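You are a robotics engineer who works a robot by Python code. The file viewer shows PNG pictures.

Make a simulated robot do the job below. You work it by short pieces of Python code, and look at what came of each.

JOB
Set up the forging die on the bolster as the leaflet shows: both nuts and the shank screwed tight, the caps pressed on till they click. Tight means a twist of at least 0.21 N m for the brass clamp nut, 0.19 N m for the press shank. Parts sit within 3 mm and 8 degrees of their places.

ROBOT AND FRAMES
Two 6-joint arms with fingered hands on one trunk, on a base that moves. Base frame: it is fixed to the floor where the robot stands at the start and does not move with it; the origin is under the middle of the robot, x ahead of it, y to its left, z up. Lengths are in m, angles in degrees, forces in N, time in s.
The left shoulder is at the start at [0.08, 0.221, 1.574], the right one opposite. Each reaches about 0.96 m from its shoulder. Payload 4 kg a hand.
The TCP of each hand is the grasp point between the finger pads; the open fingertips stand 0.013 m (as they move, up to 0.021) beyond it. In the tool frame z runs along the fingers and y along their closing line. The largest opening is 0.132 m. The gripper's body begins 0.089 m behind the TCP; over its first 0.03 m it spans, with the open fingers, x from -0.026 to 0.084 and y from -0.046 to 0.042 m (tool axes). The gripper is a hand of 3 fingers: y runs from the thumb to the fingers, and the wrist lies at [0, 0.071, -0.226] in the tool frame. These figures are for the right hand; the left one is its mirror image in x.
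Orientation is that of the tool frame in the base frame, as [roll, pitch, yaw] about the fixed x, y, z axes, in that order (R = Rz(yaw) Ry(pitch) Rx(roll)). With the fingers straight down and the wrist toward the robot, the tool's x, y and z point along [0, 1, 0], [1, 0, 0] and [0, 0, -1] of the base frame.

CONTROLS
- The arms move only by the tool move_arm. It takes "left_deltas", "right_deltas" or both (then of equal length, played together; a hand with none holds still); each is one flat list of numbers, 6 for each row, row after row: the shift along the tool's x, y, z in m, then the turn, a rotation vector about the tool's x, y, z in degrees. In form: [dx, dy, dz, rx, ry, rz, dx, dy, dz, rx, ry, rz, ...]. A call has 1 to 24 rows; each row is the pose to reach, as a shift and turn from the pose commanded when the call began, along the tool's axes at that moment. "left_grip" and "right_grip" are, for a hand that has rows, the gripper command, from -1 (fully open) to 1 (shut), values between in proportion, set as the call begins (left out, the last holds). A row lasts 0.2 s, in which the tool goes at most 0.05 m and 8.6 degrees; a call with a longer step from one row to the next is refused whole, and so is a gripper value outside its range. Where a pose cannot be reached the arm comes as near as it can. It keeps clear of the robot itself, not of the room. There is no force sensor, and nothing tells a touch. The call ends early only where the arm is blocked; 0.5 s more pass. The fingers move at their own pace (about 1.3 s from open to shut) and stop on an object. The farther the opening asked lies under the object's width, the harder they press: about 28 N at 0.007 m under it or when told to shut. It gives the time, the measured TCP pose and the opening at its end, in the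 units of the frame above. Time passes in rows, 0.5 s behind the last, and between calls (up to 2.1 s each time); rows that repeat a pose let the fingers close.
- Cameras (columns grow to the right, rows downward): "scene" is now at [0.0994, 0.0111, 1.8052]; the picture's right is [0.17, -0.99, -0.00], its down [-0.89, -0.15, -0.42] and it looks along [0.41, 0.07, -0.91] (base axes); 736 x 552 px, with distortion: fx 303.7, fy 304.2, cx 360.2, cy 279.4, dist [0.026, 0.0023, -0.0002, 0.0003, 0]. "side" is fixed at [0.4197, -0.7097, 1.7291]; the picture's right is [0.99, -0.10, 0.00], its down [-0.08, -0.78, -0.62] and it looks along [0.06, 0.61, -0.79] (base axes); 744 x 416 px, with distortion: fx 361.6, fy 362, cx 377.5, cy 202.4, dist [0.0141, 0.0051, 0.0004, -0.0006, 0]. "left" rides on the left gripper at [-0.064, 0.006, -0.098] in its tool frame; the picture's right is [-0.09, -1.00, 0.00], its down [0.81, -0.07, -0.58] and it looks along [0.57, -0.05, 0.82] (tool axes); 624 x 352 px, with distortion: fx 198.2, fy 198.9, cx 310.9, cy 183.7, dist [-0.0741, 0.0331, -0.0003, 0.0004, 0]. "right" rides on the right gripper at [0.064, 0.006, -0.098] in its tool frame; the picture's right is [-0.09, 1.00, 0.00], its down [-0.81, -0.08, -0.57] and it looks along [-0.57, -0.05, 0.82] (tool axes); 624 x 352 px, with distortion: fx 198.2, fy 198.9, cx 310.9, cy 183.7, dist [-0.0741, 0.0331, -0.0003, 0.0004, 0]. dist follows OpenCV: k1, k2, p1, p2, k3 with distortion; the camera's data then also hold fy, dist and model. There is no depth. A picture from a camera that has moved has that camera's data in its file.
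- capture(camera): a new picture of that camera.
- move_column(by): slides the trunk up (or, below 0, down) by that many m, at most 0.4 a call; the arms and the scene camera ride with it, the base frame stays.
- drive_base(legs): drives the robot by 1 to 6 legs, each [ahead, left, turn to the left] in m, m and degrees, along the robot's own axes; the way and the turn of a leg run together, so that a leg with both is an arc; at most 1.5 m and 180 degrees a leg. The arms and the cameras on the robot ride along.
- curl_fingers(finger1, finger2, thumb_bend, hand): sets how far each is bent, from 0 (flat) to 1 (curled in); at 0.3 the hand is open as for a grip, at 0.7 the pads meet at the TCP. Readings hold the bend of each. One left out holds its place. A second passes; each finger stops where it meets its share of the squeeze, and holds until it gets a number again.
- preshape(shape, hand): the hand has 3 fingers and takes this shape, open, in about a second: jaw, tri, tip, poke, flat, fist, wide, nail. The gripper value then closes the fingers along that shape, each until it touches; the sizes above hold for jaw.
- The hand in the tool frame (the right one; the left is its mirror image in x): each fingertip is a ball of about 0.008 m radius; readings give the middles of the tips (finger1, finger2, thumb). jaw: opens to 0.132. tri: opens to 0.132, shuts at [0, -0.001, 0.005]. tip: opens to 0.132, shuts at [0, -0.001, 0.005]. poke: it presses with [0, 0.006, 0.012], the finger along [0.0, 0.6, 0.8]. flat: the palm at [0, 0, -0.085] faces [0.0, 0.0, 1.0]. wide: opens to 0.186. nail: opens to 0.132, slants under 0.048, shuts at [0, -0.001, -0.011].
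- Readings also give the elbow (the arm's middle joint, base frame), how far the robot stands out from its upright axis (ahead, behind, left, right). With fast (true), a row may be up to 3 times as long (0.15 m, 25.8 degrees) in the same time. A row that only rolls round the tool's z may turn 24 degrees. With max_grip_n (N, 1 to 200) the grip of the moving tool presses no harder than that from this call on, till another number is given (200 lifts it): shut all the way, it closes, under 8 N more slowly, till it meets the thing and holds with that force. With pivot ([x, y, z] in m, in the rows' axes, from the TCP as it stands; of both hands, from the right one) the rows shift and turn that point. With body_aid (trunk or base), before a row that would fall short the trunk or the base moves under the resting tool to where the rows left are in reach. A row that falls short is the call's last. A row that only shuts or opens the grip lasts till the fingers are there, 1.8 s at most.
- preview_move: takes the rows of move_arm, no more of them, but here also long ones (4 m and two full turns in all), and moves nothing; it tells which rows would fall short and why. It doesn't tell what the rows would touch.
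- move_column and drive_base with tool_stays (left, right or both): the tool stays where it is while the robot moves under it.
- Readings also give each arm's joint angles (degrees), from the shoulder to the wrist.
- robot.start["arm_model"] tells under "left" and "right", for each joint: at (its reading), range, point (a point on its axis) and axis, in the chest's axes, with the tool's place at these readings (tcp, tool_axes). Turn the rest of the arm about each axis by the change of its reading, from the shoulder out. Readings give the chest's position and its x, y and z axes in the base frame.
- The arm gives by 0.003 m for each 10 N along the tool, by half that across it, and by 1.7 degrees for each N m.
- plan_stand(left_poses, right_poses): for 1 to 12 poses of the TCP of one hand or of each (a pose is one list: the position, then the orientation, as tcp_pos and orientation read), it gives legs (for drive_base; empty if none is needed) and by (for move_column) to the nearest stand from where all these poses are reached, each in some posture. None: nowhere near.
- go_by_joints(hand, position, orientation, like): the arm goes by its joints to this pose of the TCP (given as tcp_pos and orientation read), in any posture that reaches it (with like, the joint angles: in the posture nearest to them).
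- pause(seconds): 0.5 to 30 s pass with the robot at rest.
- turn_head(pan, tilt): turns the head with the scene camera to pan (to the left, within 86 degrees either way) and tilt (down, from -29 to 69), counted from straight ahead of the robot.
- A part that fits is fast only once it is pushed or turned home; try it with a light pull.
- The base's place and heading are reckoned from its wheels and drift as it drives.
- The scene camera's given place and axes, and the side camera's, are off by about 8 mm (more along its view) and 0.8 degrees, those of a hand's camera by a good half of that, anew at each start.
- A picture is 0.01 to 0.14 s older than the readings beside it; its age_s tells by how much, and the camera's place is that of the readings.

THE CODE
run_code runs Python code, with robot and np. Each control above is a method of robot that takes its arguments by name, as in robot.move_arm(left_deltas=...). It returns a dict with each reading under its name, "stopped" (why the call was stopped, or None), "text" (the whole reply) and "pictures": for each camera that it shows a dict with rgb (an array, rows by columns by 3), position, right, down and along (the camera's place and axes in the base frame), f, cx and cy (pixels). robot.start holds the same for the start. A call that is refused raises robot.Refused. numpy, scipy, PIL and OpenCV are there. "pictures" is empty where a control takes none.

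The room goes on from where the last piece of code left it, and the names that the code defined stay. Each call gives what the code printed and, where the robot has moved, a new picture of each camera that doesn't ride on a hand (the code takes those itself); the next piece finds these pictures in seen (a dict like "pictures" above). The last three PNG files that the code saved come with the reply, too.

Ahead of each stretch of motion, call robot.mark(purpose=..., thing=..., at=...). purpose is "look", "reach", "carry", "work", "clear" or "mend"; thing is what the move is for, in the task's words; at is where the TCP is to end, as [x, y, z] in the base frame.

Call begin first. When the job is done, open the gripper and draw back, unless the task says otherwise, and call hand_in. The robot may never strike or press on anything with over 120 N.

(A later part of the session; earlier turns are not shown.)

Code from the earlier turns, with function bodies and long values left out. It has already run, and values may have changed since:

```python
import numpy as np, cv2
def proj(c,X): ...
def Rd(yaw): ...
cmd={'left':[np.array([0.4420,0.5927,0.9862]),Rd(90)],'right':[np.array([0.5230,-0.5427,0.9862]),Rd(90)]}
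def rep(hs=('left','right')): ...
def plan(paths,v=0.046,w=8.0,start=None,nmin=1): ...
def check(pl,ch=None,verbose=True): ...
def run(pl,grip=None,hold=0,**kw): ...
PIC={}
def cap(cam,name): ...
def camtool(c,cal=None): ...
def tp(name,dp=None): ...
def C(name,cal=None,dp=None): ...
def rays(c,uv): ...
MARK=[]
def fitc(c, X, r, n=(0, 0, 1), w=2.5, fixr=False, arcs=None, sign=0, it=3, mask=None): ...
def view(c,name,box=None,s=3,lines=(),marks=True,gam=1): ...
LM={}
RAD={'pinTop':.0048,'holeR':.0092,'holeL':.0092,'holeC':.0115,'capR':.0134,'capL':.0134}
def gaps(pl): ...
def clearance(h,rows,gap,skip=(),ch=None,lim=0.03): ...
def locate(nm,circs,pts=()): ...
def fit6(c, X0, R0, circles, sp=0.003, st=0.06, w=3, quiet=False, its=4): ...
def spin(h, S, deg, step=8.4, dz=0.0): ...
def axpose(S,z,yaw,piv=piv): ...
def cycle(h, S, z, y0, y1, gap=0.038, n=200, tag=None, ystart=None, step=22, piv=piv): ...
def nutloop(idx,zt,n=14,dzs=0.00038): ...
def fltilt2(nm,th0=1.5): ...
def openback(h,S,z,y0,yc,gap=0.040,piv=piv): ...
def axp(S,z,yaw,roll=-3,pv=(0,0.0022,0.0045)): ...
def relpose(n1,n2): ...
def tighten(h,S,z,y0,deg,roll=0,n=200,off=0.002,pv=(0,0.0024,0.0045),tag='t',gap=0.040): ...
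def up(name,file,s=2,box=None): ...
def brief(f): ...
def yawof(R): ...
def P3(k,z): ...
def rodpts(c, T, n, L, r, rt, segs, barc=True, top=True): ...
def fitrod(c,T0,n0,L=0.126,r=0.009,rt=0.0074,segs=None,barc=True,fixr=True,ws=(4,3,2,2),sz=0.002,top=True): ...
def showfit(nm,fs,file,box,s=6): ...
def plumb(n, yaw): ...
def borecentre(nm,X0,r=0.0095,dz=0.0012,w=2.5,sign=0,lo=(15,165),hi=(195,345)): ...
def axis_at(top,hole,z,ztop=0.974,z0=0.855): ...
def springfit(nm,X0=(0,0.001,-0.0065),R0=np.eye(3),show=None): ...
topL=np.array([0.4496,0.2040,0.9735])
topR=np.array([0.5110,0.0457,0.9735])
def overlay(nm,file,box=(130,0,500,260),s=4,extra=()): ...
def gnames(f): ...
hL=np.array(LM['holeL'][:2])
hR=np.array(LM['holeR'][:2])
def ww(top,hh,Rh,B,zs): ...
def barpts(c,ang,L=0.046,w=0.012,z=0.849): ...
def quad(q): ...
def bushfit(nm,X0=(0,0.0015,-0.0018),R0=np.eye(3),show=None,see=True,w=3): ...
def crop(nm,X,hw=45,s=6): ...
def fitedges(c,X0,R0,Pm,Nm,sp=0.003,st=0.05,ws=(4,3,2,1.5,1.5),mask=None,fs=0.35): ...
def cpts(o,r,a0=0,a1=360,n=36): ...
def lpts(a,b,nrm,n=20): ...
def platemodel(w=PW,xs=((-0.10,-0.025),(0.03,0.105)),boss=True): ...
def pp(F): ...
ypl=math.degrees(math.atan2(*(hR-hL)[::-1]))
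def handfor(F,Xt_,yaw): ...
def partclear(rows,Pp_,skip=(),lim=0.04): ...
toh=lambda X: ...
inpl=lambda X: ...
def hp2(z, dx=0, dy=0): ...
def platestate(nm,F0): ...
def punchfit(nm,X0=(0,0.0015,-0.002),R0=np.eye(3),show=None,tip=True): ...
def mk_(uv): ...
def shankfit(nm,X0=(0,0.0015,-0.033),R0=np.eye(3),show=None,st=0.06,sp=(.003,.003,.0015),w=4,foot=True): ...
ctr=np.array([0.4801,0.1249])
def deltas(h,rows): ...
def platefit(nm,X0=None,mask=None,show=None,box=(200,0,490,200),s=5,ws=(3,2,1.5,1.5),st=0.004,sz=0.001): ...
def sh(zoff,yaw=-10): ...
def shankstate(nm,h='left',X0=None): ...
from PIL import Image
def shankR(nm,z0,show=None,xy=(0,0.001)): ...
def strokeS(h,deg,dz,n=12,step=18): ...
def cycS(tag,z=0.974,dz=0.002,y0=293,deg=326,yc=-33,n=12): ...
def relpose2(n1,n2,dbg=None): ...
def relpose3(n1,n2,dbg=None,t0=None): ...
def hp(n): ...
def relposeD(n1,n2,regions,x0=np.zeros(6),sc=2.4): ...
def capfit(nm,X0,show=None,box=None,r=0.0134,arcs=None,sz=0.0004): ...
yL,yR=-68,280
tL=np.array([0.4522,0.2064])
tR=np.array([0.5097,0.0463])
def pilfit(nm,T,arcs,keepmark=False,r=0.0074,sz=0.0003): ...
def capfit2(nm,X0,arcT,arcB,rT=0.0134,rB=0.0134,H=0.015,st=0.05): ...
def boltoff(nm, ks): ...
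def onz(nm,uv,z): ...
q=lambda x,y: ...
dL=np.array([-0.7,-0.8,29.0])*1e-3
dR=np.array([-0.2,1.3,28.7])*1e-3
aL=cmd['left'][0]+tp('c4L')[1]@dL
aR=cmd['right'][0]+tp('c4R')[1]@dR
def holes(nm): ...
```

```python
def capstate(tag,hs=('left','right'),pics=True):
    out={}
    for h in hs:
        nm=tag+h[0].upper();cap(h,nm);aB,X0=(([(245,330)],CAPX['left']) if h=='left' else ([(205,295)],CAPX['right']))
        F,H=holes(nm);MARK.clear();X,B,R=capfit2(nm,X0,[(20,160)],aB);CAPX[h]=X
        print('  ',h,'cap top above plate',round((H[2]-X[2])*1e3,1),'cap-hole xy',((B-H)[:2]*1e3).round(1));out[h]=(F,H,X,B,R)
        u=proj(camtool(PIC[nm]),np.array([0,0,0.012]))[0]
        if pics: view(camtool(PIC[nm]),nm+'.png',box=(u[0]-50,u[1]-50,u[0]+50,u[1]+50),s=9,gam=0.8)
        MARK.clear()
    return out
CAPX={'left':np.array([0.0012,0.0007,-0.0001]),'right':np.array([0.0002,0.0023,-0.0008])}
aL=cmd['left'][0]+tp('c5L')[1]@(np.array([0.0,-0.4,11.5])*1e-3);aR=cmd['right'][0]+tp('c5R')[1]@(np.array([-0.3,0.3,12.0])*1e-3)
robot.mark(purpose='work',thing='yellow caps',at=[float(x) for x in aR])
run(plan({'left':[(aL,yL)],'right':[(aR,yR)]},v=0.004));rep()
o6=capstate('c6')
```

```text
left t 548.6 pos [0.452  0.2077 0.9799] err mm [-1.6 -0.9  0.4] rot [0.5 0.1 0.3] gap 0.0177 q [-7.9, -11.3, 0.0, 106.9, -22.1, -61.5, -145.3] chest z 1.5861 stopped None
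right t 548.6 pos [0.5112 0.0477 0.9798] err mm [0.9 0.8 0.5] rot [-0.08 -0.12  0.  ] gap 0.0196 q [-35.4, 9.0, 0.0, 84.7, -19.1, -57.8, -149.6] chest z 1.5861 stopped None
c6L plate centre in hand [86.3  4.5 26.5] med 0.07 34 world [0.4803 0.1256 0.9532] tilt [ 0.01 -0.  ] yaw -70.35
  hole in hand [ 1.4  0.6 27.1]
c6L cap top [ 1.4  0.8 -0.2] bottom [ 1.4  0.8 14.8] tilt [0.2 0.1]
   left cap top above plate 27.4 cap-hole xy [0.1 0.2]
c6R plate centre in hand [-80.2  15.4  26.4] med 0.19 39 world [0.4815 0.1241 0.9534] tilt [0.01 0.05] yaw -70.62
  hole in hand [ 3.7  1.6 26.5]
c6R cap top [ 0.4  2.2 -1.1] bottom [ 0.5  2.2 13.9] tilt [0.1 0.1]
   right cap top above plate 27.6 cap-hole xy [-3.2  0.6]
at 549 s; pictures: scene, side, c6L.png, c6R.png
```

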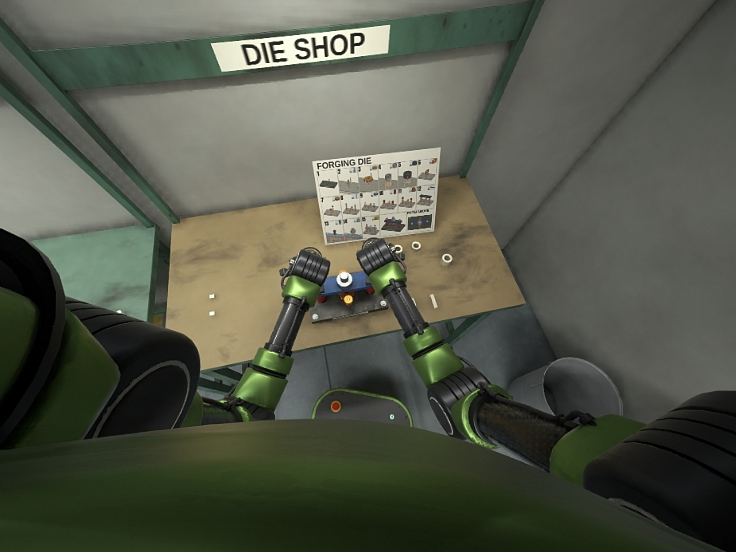

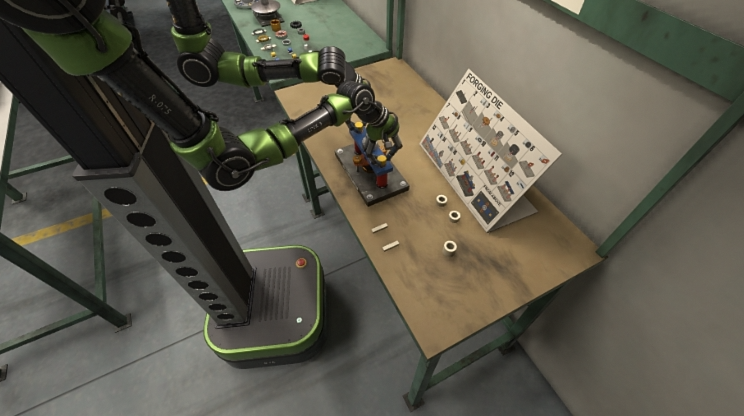

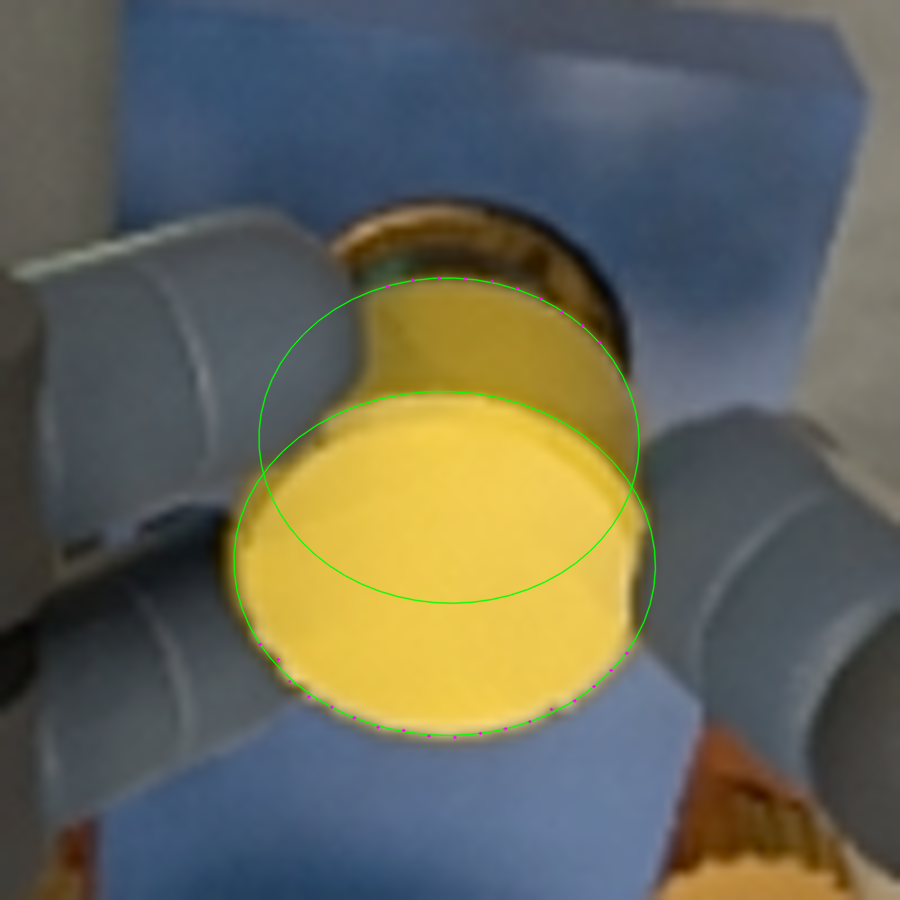

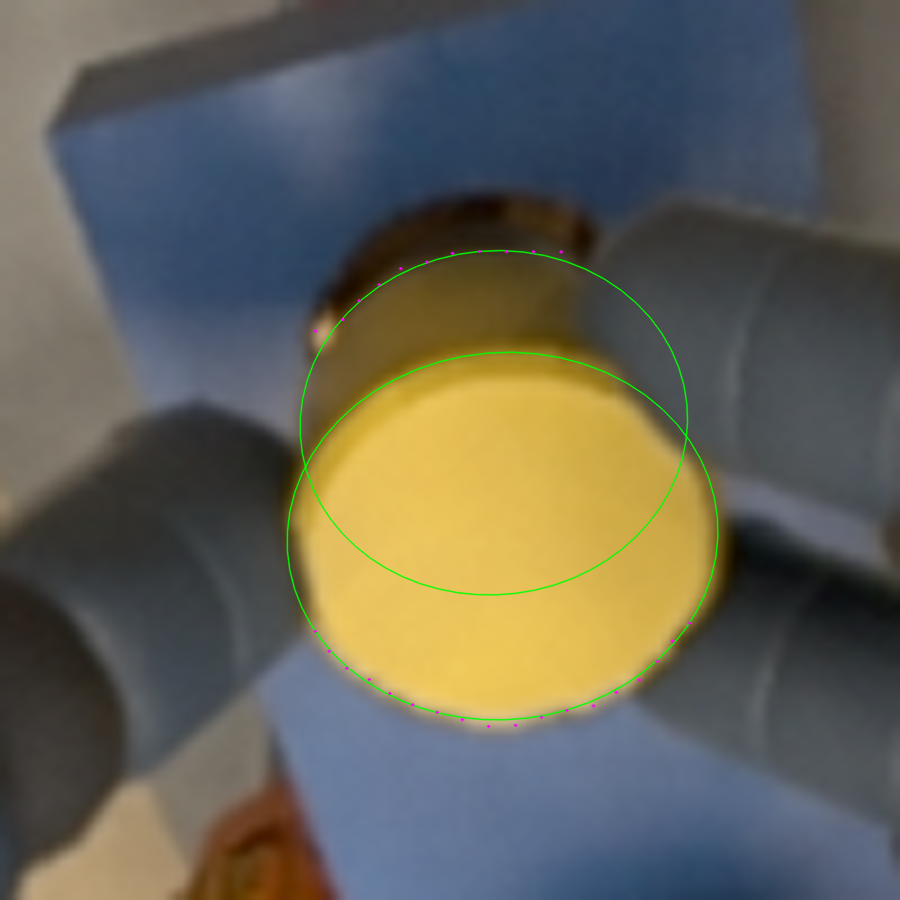

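```python
PLW={'c':np.array([0.4802,0.1258]),'y':-70.4}
def holes(nm,show=None):
    global ypl
    y0=ypl;ypl=PLW['y'];p,R=tp(nm)
    try: F=platefit(nm,X0=R.T@(np.r_[PLW['c'],0.9533]-p),mask=[tuple(CAPX[PIC[nm]['cam']]+[0,0,z])+(0.016,) for z in(0.0,0.007,0.013)]+[tuple(R.T@(np.r_[ctr,z]-p))+(0.028,) for z in(0.96,0.975,0.995)],show=show,box=(180,20,450,260),s=4)
    finally: ypl=y0
    Hs=[F['X']+F['R']@[s_*0.085,0,0] for s_ in(-1,1)];H=min(Hs,key=np.linalg.norm);print('  hole in hand',(H*1e3).round(1),'world',(p+R@H).round(4));return F,H
holes('c6R');holes('c6L')
sL=np.array([-0.0019,-0.0024,0]);sR=np.array([0.0030,-0.0006,0])
pL,pR=cmd['left'][0],cmd['right'][0]
fr=[(0,0),(0.4,0.001),(0.8,0.002),(1,0.0035),(1,0.0055),(1,0.0075),(1,0.009)]
run({'left':[(pL+sL*f-[0,0,d],Rd(yL)) for f,d in fr],'right':[(pR+sR*f-[0,0,d],Rd(yR)) for f,d in fr]},{'left':1.0,'right':1.0},max_grip_n=14);rep()
PLW={'c':np.array([0.4803,0.1250]),'y':-69.0}
o7=capstate('c7')
```

```text
c6R plate centre in hand [-83.9  16.3  25.8] med 0.17 50 world [0.48   0.1275 0.954 ] tilt [-0.    0.02] yaw -70.49
  hole in hand [-0.   2.3 25.8] world [0.5084 0.0474 0.9539]
c6L plate centre in hand [86.3  4.6 26.3] med 0.12 45 world [0.4802 0.1256 0.9533] tilt [ 0.03 -0.04] yaw -70.39
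  hole in hand [ 1.4  0.7 27. ] world [0.4517 0.2056 0.9533]
left t 550.3 pos [0.4506 0.2062 0.9743] err mm [-1.1  0.   3.8] rot [ 0.48 -0.13  0.2 ] gap 0.018 q [-8.3, -11.3, 0.0, 105.9, -22.6, -60.7, -144.4] chest z 1.5857 stopped None
right t 550.3 pos [0.5137 0.0464 0.9741] err mm [0.4 0.1 3.8] rot [ 0.03 -0.2   0.  ] gap 0.0195 q [-35.0, 9.7, 0.0, 82.8, -19.0, -56.5, -149.6] chest z 1.5857 stopped None
c7L plate centre in hand [85.4  2.6 21.4] med 0.1 42 world [0.4805 0.126  0.9529] tilt [ 0.02 -0.1 ] yaw -69.67
  hole in hand [ 0.5 -0.3 22.2] world [0.451  0.2058 0.9528]
c7L cap top [ 1.5  0.5 -0.8] bottom [ 1.6  0.4 14.2] tilt [ 0.5 -0.3]
   left cap top above plate 22.9 cap-hole xy [1.2 0.6]
c7R plate centre in hand [-83.6  19.1  20.9] med 0.12 42 world [0.4803 0.1262 0.9537] tilt [-0.01 -0.03] yaw -69.72
  hole in hand [-0.   3.9 20.9] world [0.5098 0.0464 0.9538]
c7R cap top [ 0.   2.8 -1.8] bottom [ 0.   2.8 13.2] tilt [0.1 0.1]
   right cap top above plate 22.7 cap-hole xy [ 0.  -1.1]
at 550 s; pictures: scene, side, c7L.png, c7R.png
```

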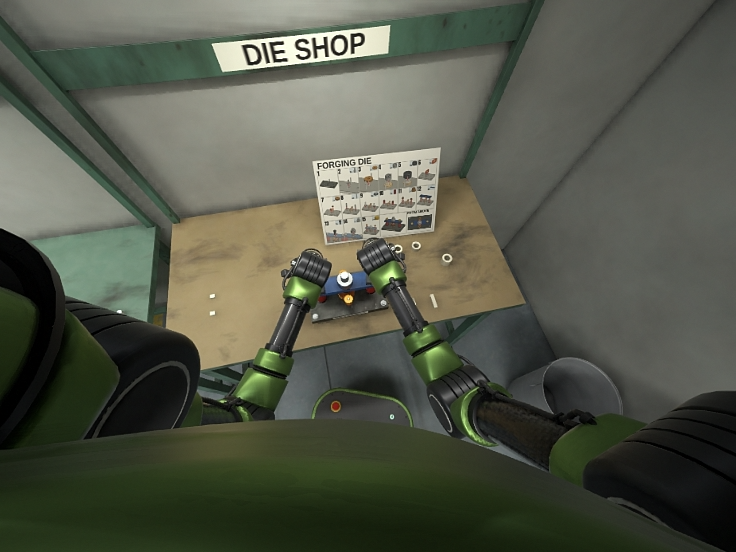

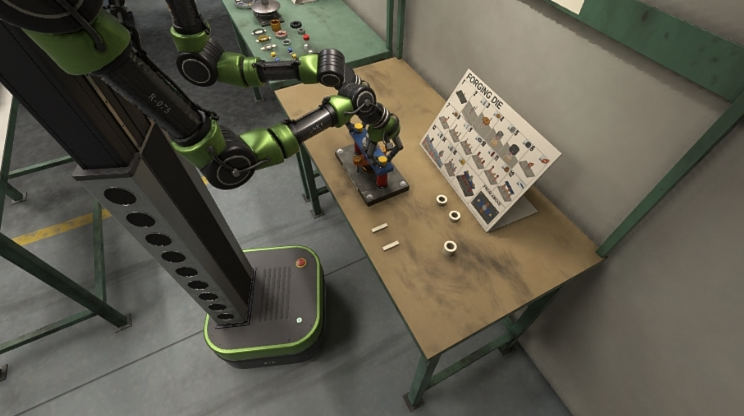

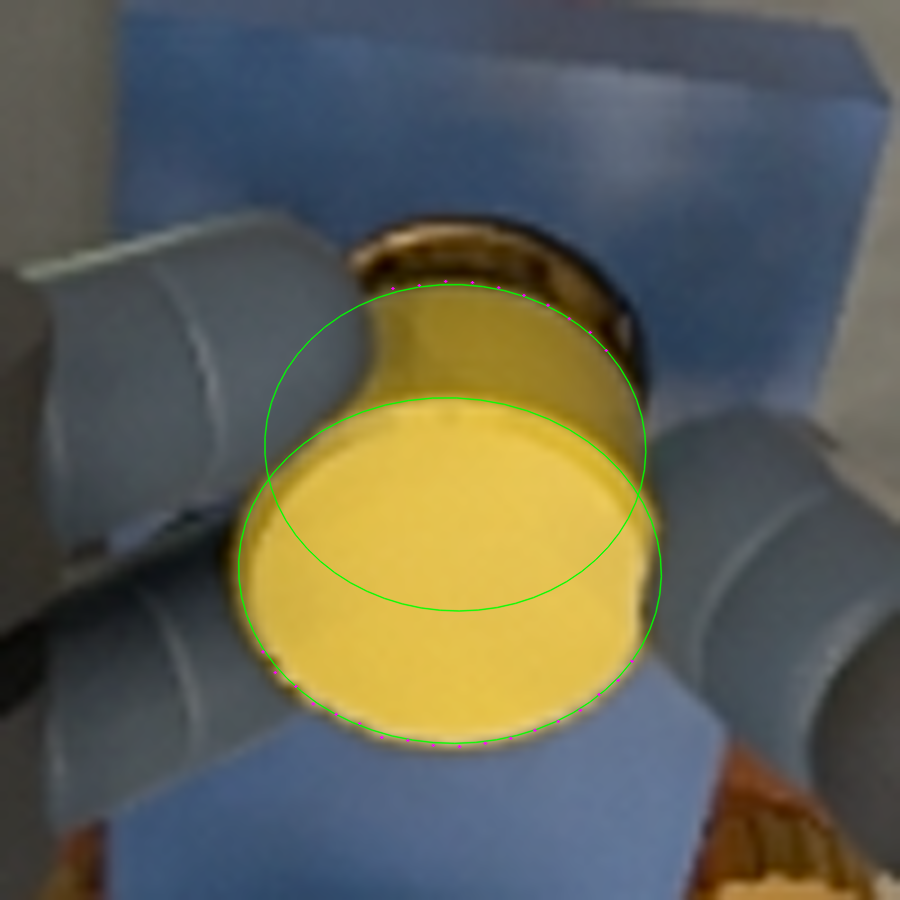

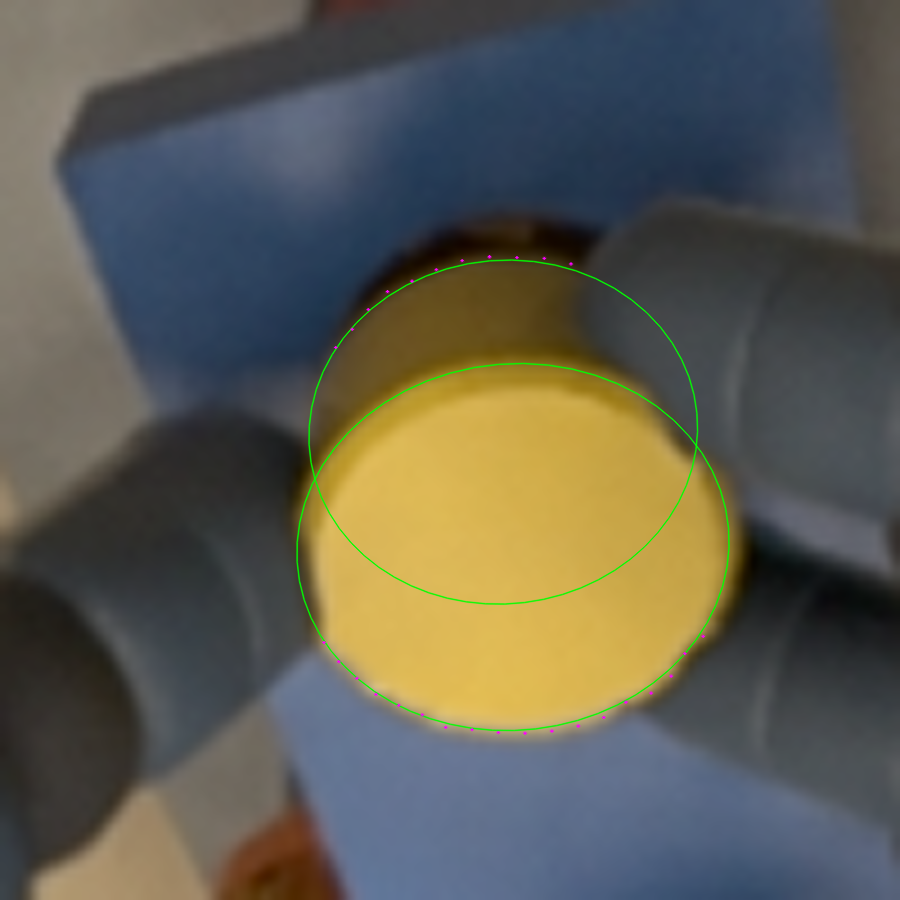

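```python
sL=np.array([-0.0010,-0.0013,0]);sR=np.array([0.0006,-0.0012,0])
pL,pR=cmd['left'][0],cmd['right'][0]
fr=[(0,0),(0.6,0.001),(1,0.003),(1,0.005)]
run({'left':[(pL+sL*f-[0,0,d],Rd(yL)) for f,d in fr],'right':[(pR+sR*f-[0,0,d],Rd(yR)) for f,d in fr]},{'left':1.0,'right':1.0},max_grip_n=20);rep()
PLW={'c':np.array([0.4803,0.1252]),'y':-69.3}
o8=capstate('c8')
```

```text
left t 551.3 pos [0.45   0.206  0.9738] err mm [-0.7  1.1  8.3] rot [ 0.47 -0.35  0.4 ] gap 0.0198 q [-8.5, -11.3, 0.0, 105.6, -22.9, -60.2, -143.9] chest z 1.5847 stopped None
right t 551.3 pos [0.5154 0.0463 0.9716] err mm [1.5 1.2 6.3] rot [ 0.27 -0.36 -0.  ] gap 0.0201 q [-34.8, 9.7, 0.0, 82.4, -19.0, -55.9, -149.6] chest z 1.5847 stopped None
c8L plate centre in hand [85.2  1.7 20.4] med 0.16 50 world [0.4811 0.1254 0.9539] tilt [-0.03 -0.01] yaw -69.29
  hole in hand [ 0.2 -0.8 20.9] world [0.4511 0.2049 0.9539]
c8L cap top [ 1.9 -0.3 -1.4] bottom [ 2.1 -0.3 13.6] tilt [0.7 0.1]
   left cap top above plate 22.3 cap-hole xy [1.9 0.5]
c8R plate centre in hand [-83.6  19.4  19.7] med 0.15 37 world [0.4809 0.1257 0.9533] tilt [0.01 0.07] yaw -69.39
  hole in hand [-0.   3.8 19.6] world [0.5108 0.0462 0.9532]
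c8R cap top [-0.6  2.6 -2.5] bottom [-0.5  2.5 12.5] tilt [ 0.2 -0.5]
   right cap top above plate 22.1 cap-hole xy [-0.5 -1.4]
at 551 s; pictures: scene, side, c8L.png, c8R.png
```

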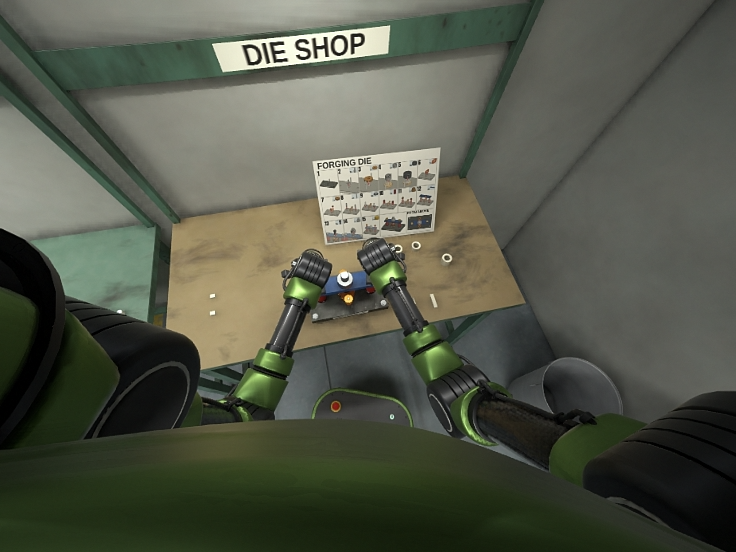

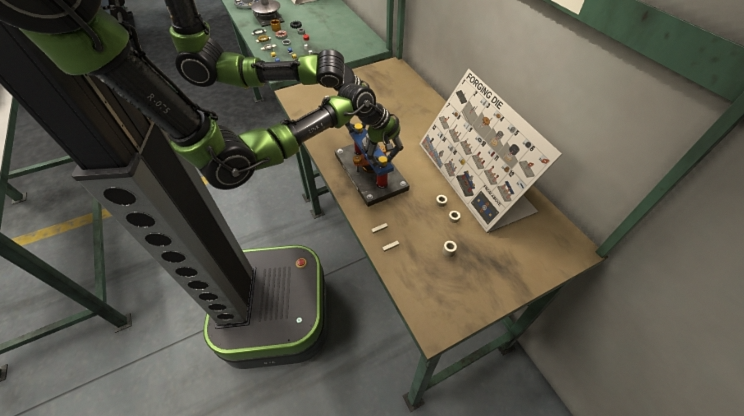

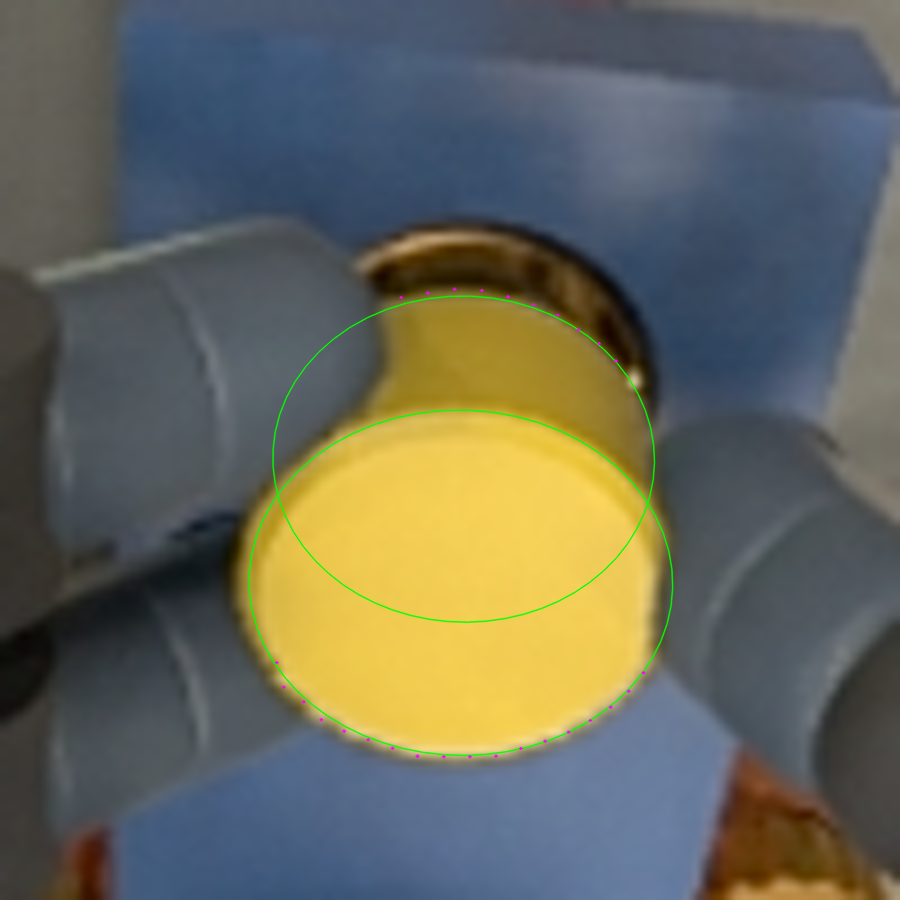

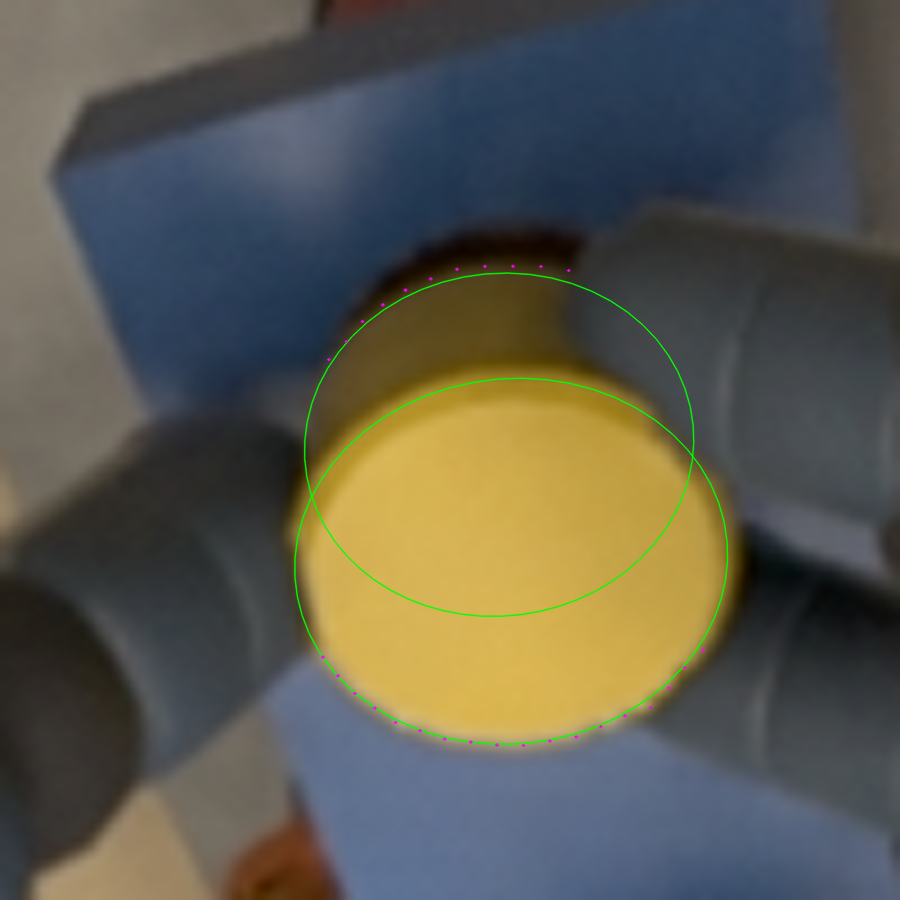

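```python
robot.mark(purpose='work',thing='yellow caps',at=[float(x) for x in cmd['right'][0]+[0,0,0.012]])
pL,pR=cmd['left'][0].copy(),cmd['right'][0].copy()
nL=np.r_[pL[:2],0.9742];nR=np.r_[pR[:2],0.9730]
run({'left':[((pL+nL)/2,Rd(yL)),(nL,Rd(yL))],'right':[((pR+nR)/2,Rd(yR)),(nR,Rd(yR))]});rep()
o9=capstate('c9',pics=False)
run({'left':[(nL+[0,0,d],Rd(yL)) for d in(0,0,0.0015,0.003,0.0045)],'right':[(nR+[0,0,d],Rd(yR)) for d in(0,0,0.0015,0.003,0.0045)]},{'left':1.0,'right':1.0},max_grip_n=1);rep()
o10=capstate('c10')
```

```text
left t 552.1 pos [0.4508 0.2051 0.9757] err mm [0.1 0.2 1.5] rot [0.5 0.1 0.4] gap 0.0197 q [-8.6, -11.4, 0.0, 106.3, -22.7, -61.1, -144.2] chest z 1.5849 stopped None
right t 552.1 pos [0.5151 0.0455 0.974 ] err mm [1.2 0.4 1. ] rot [ 0.12 -0.08 -0.1 ] gap 0.0201 q [-34.9, 9.6, 0.0, 83.1, -18.8, -56.6, -149.8] chest z 1.5849 stopped None
c9L plate centre in hand [85.4  1.5 21.4] med 0.18 50 world [0.4813 0.1246 0.9536] tilt [-0.02 -0.06] yaw -69.22
  hole in hand [ 0.4 -0.9 22.1] world [0.4511 0.2041 0.9536]
c9L cap top [ 1.1  0.2 -1.4] bottom [ 1.2  0.2 13.6] tilt [0.4 0.1]
   left cap top above plate 23.6 cap-hole xy [0.8 1.1]
c9R plate centre in hand [-83.7  19.7  20.5] med 0.17 43 world [0.4804 0.1258 0.9539] tilt [0.   0.02] yaw -69.27
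  hole in hand [-0.2  3.9 20.3] world [0.5105 0.0463 0.9539]
c9R cap top [ 0.4  2.7 -2.9] bottom [ 0.4  2.8 12.1] tilt [0.  0.5]
   right cap top above plate 23.2 cap-hole xy [ 0.6 -1.1]
left t 553.7 pos [0.4496 0.2047 0.9777] err mm [-1.1 -0.2 -1. ] rot [0.5 0.1 0.4] gap 0.017 q [-8.7, -11.6, 0.0, 106.9, -22.7, -61.5, -144.3] chest z 1.5848 stopped None
right t 553.7 pos [0.5139 0.0456 0.977 ] err mm [ 0.   0.5 -0.5] rot [ 0.02 -0.1  -0.1 ] gap 0.02 q [-35.0, 9.4, 0.0, 83.9, -18.9, -57.2, -149.9] chest z 1.5848 stopped None
c10L plate centre in hand [85.1  1.2 24.1] med 0.14 49 world [0.4805 0.1256 0.9531] tilt [ 0.02 -0.06] yaw -69.24
  hole in hand [ 0.2 -1.2 24.9] world [0.4504 0.2051 0.953 ]
c10L cap top [-0.4  0.5 -0.8] bottom [-0.6  0.5 14.2] tilt [-0.8  0. ]
   left cap top above plate 25.7 cap-hole xy [-0.8  1.7]
c10R plate centre in hand [-84.   19.7  23.9] med 0.11 41 world [0.4812 0.1253 0.9535] tilt [-0.01  0.03] yaw -69.35
  hole in hand [-0.5  3.9 23.8] world [0.5112 0.0457 0.9535]
c10R cap top [ 1.9  3.5 -2.2] bottom [ 1.8  3.6 12.8] tilt [-0.2  0.6]
   right cap top above plate 26.0 cap-hole xy [ 2.3 -0.3]
at 554 s; pictures: scene, side, c10L.png, c10R.png
```

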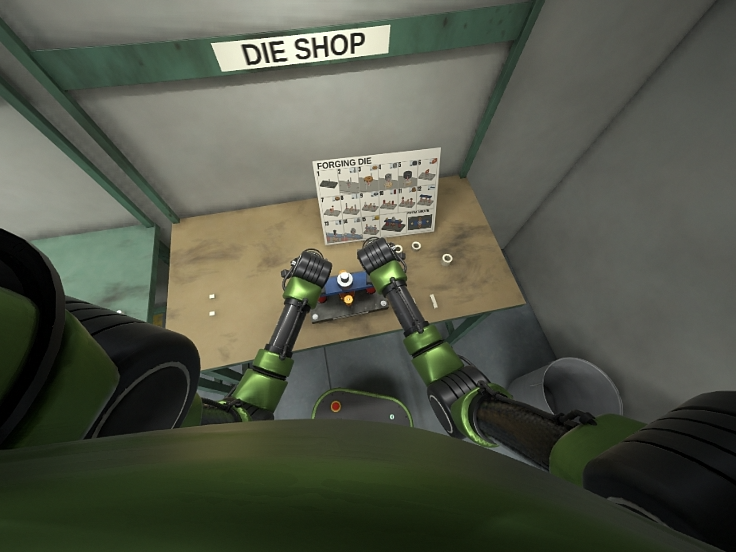

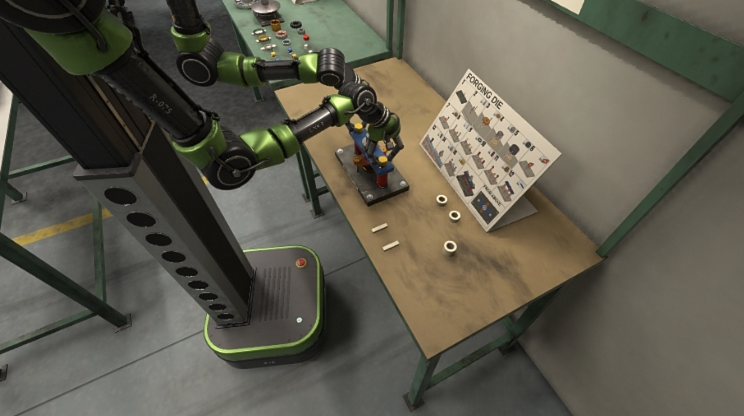

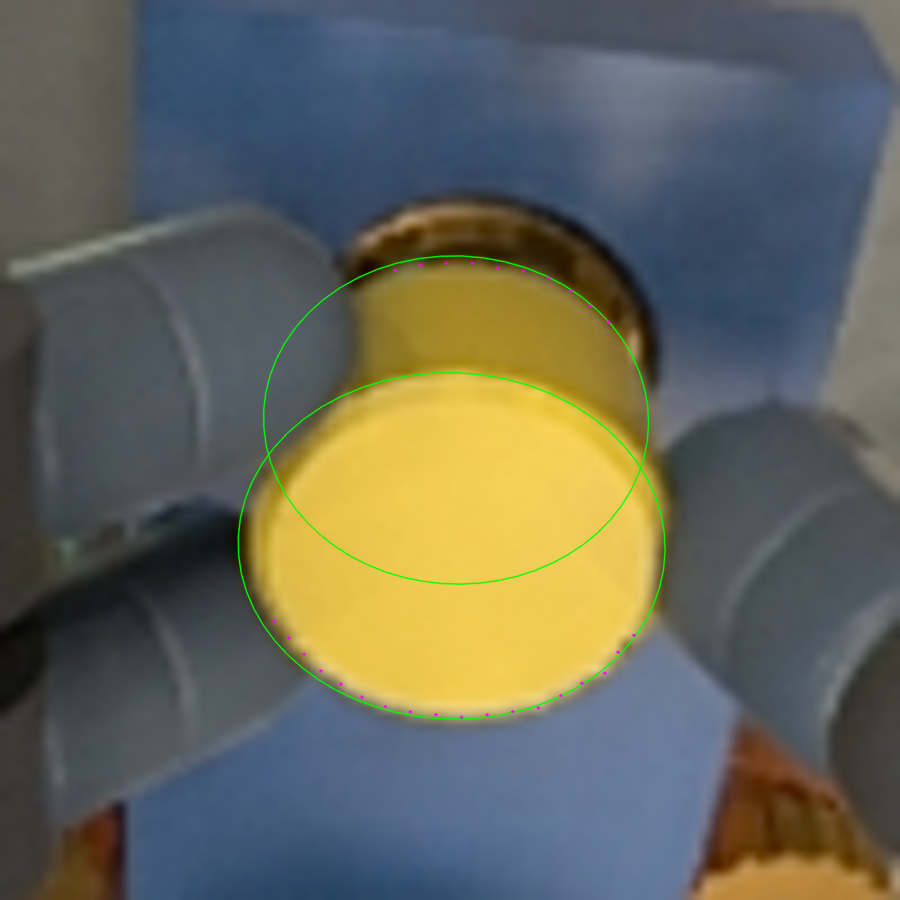

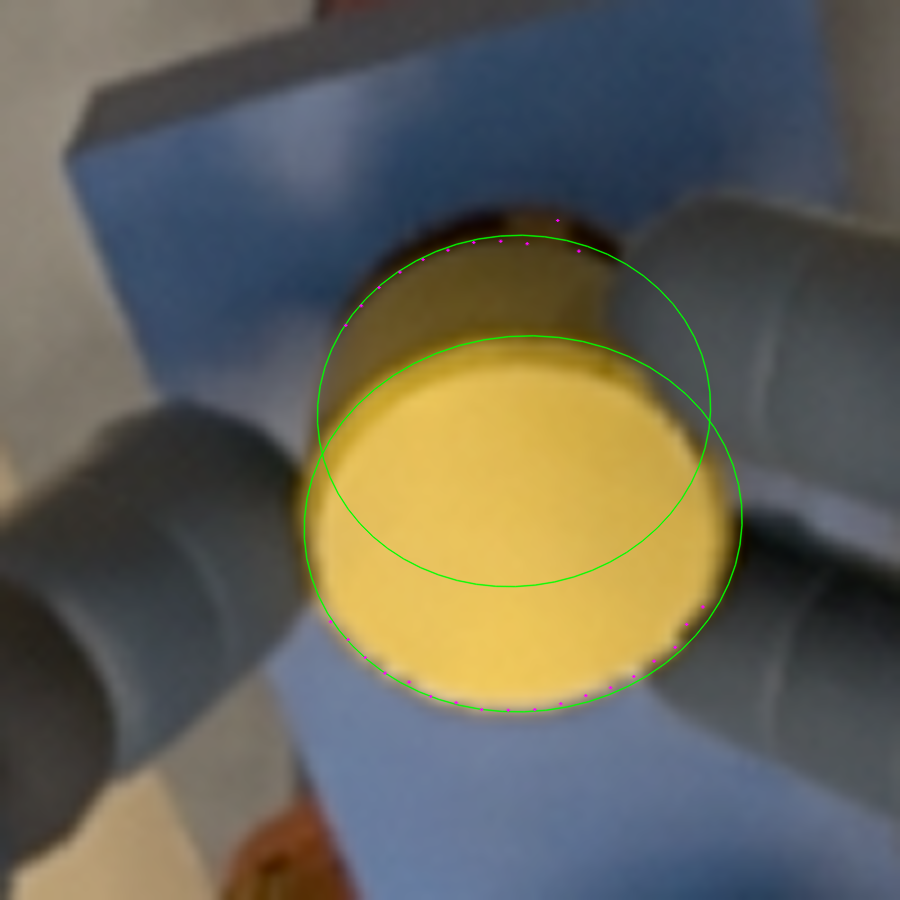

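```python
xa=Rd(ypl)[:,0];pL,pR=cmd['left'][0].copy(),cmd['right'][0].copy()
eL=np.r_[topL[:2],1.05]-xa*0.13;eR=np.r_[topR[:2],1.05]+xa*0.13
pl=plan({'left':[(pL+[0,0,0.04],yL,0.02,0.6),(eL,-62)],'right':[(pR+[0,0,0.04],yR,0.02,0.6),(eR,275)]},v=0.04)
pl={'left':[(pL+[0,0,0.0005],Rd(yL))]+pl['left'],'right':[(pR+[0,0,0.0005],Rd(yR))]+pl['right']}
ok=check(pl);print(gaps(pl),clearance('left',pl['left'],0.132,skip=('pilL',)),clearance('right',pl['right'],0.132,skip=('pilR',)),eL,eR)
if ok:
    robot.mark(purpose='clear',thing='yellow caps',at=[float(x) for x in eR])
    run(pl,{'left':-1.0,'right':-1.0},max_grip_n=200);rep()
    cap('left','e1L');cap('right','e1R')
    for nm in('e1L','e1R'): view(camtool(PIC[nm]),nm+'.png',box=(190,110,440,340),s=4.5,gam=0.85)
    c=cap('side','e1s');view(c,'e1s.png',box=(320,100,430,215),s=8)
```

```text
left 7 rows; margins [27, 26, 24, 19, 14, 8, 6] max jump 7 end q [  15.  -16.    0.  123.   -9.  -67. -166.] elbow z min 1.21
right 7 rows; margins [22, 21, 19, 15, 12, 8, 6] max jump 5 end q [ -19.    8.    0.   97.   -9.  -66. -166.] elbow z min 1.22
0.158 {} {} [0.4022 0.3251 1.05  ] [ 0.5584 -0.0754  1.05  ]
left t 557.1 pos [0.4013 0.3228 1.0519] err mm [-0.9 -2.3  1.9] rot [ 0.45 -0.21 -0.  ] gap 0.1313 q [14.9, -17.1, 0.0, 123.8, -9.4, -67.4, -166.4] chest z 1.5856 stopped None
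right t 557.1 pos [ 0.5598 -0.0763  1.0496] err mm [ 1.4 -0.9 -0.4] rot [ 0.11 -0.09  0.2 ] gap 0.1315 q [-18.7, 8.0, 0.0, 97.8, -9.3, -66.7, -165.8] chest z 1.5856 stopped None
at 557 s; pictures: scene, side, e1L.png, e1R.png, e1s.png
```

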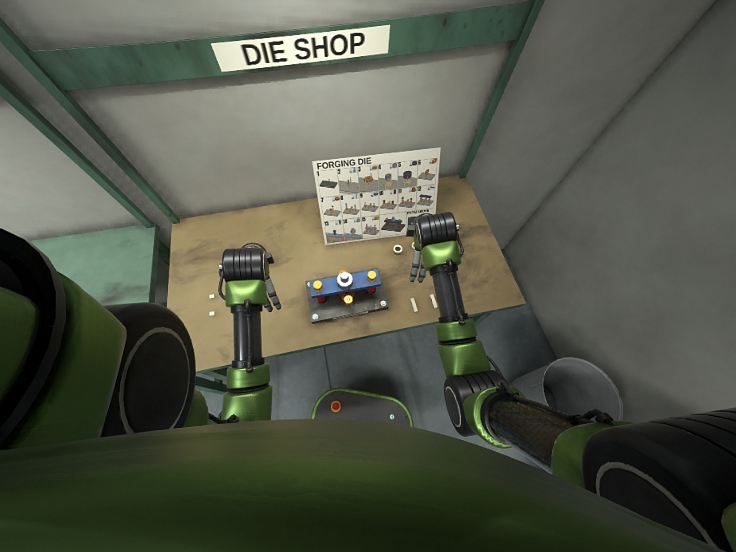

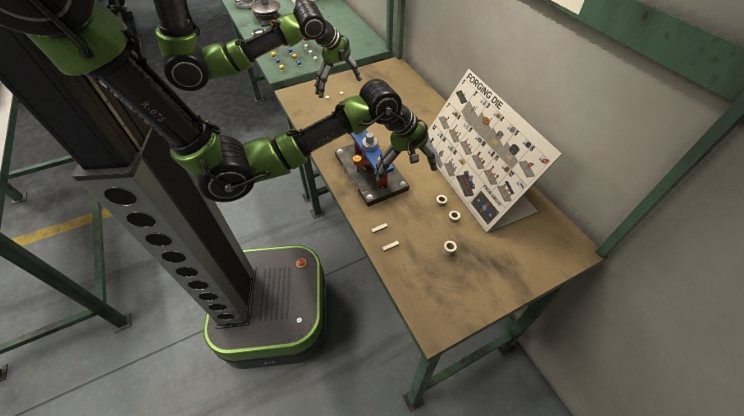

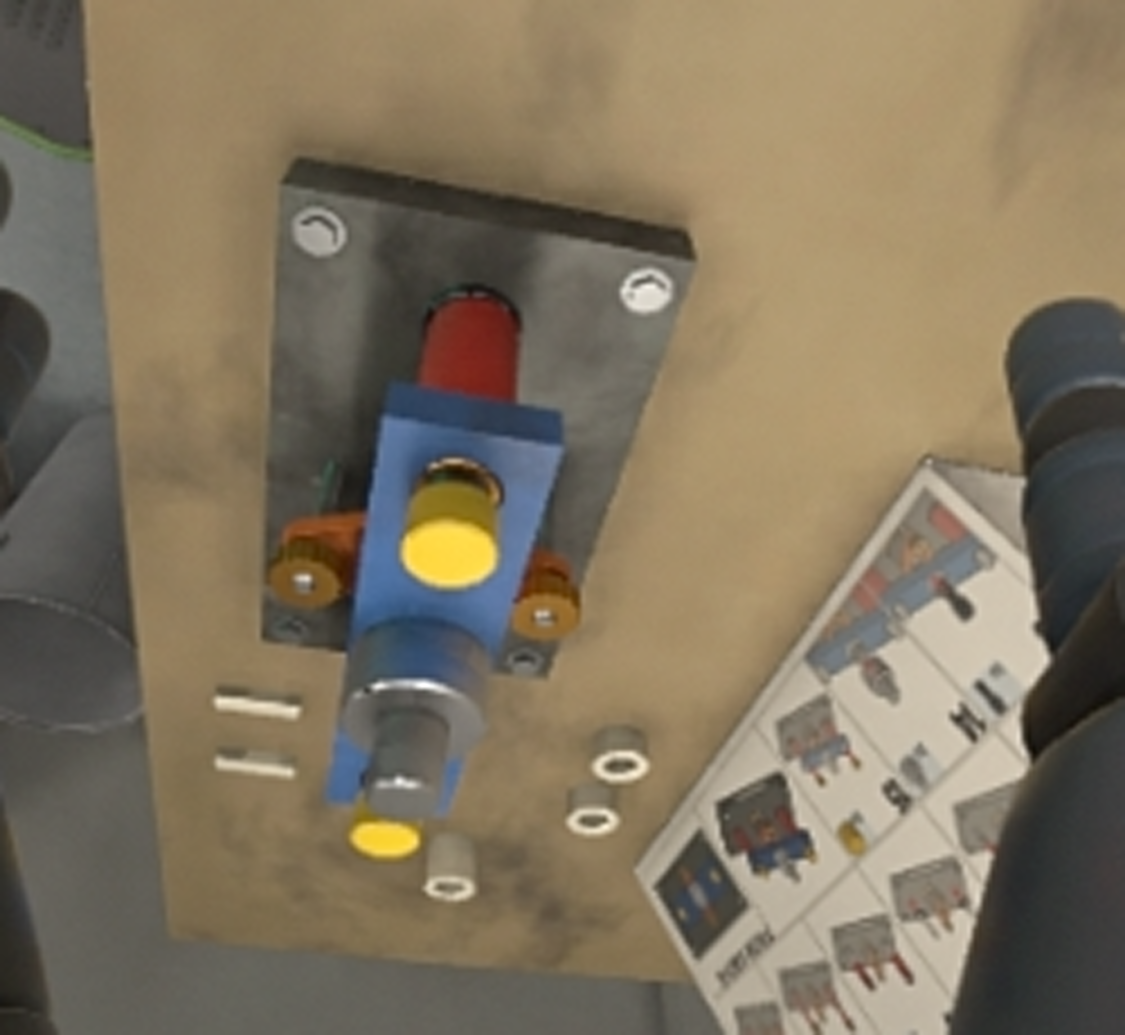

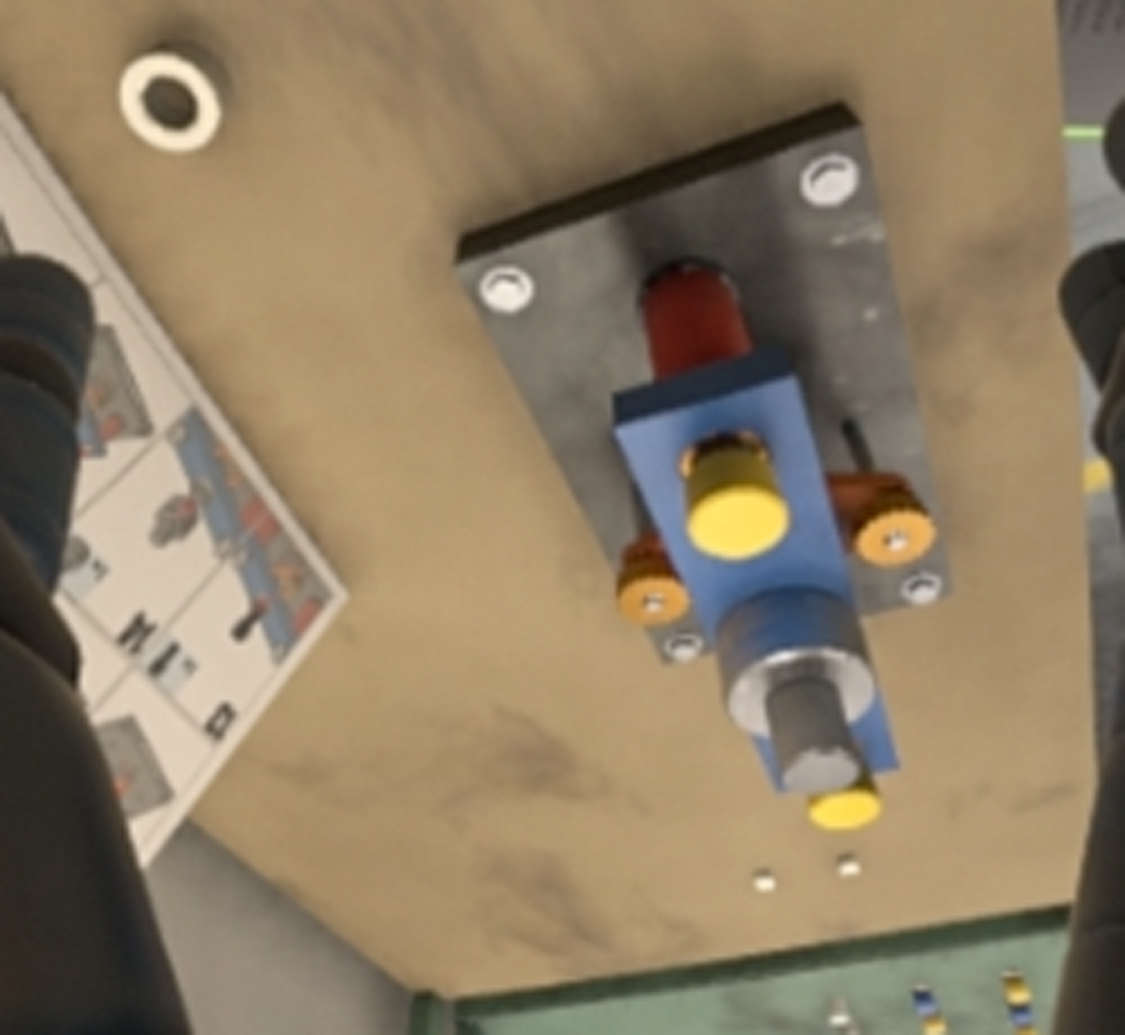

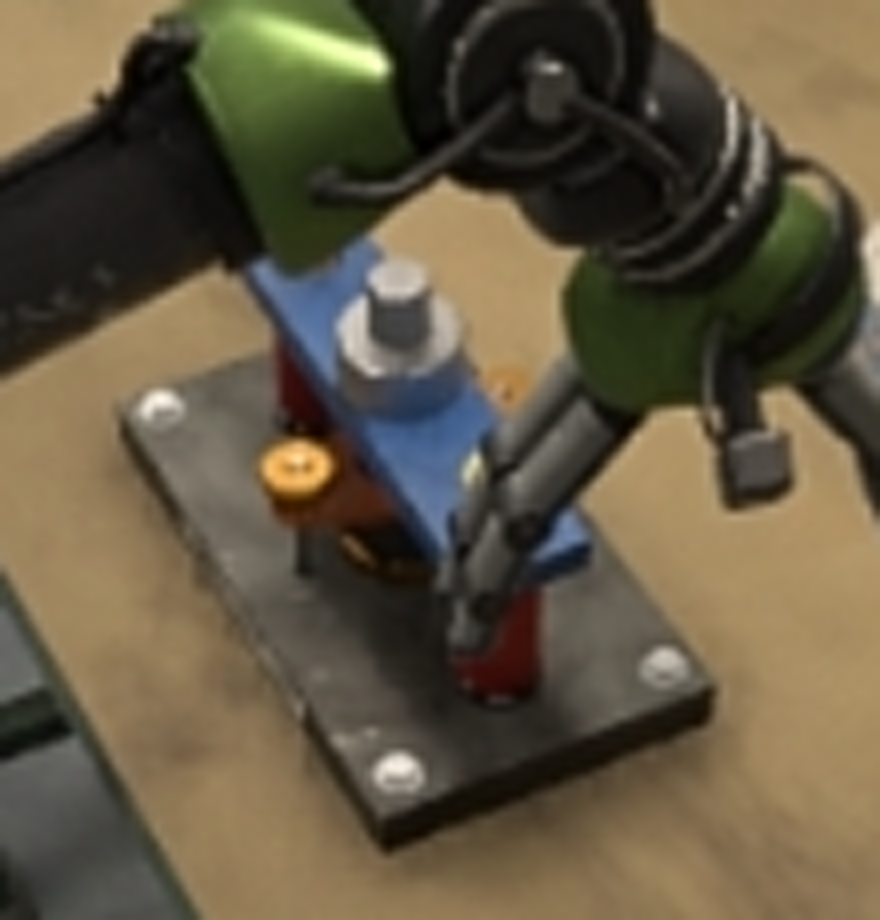

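```python
def tri2(T,r,names=('e1L','e1R'),arcs=None):
    A=np.zeros((3,3));b=np.zeros(3)
    for nm in names:
        c=C(nm);MARK.clear()
        X,_=fit6(c,np.array(T),np.eye(3),[(np.zeros(3),r,arcs)],sp=[.004,.004,.0002],st=0.002,w=3,its=5,quiet=True);MARK.clear()
        o=np.array(c['position']);d=(X-o)/np.linalg.norm(X-o);M=np.eye(3)-np.outer(d,d);A+=M;b+=M@o
    return np.linalg.solve(A,b)
for k,T,r_ in(('capL',np.r_[hL[:2],0.9765],0.0128),('capR',np.r_[hR[:2],0.9765],0.0128),('shank top',np.r_[ctr,1.005],0.0118)):
    X=tri2(T,r_);print(k,X.round(4),'off place mm',((X-T)*1e3).round(1))
PLW={'c':np.array([0.4805,0.1252]),'y':-69.2}
for nm in('e1L','e1R'):
    p,R=tp(nm);y0=ypl;ypl=-69.2
    F=platefit(nm,mask=[tuple(R.T@(np.r_[q_[:2],z]-p))+(0.017,) for q_ in(hL,hR) for z in(0.965,0.973)]+[tuple(R.T@(np.r_[ctr,z]-p))+(0.028,) for z in(0.96,0.975,0.995)]);ypl=y0
cs=cap('scene','e1c');s0=robot.start['pictures']
a=np.hstack([s0['side']['rgb'][40:300,260:560],PIC['e1s']['rgb'][40:300,260:560]]);Image.fromarray(cv2.resize(a,None,fx=2.6,fy=2.6,interpolation=cv2.INTER_CUBIC)).save('cmp.png')
view(cs,'e1c.png',box=(290,140,470,335),s=6)
```

```text
capL [0.4498 0.2045 0.9777] off place mm [0.3 0.9 1.2]
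capR [0.5113 0.0447 0.9774] off place mm [-0.  -0.8  0.9]
shank top [0.4799 0.1267 1.0053] off place mm [-0.2  1.8  0.3]
e1L plate centre in hand [212.5  22.9  97. ] med 0.13 89 world [0.4805 0.1249 0.9541] tilt [0.01 0.03] yaw -69.35
e1R plate centre in hand [-206.1   59.3   95.6] med 0.13 86 world [0.4817 0.1245 0.955 ] tilt [ 0.05 -0.05] yaw -69.41
at 557 s; pictures: cmp.png, e1c.png
```

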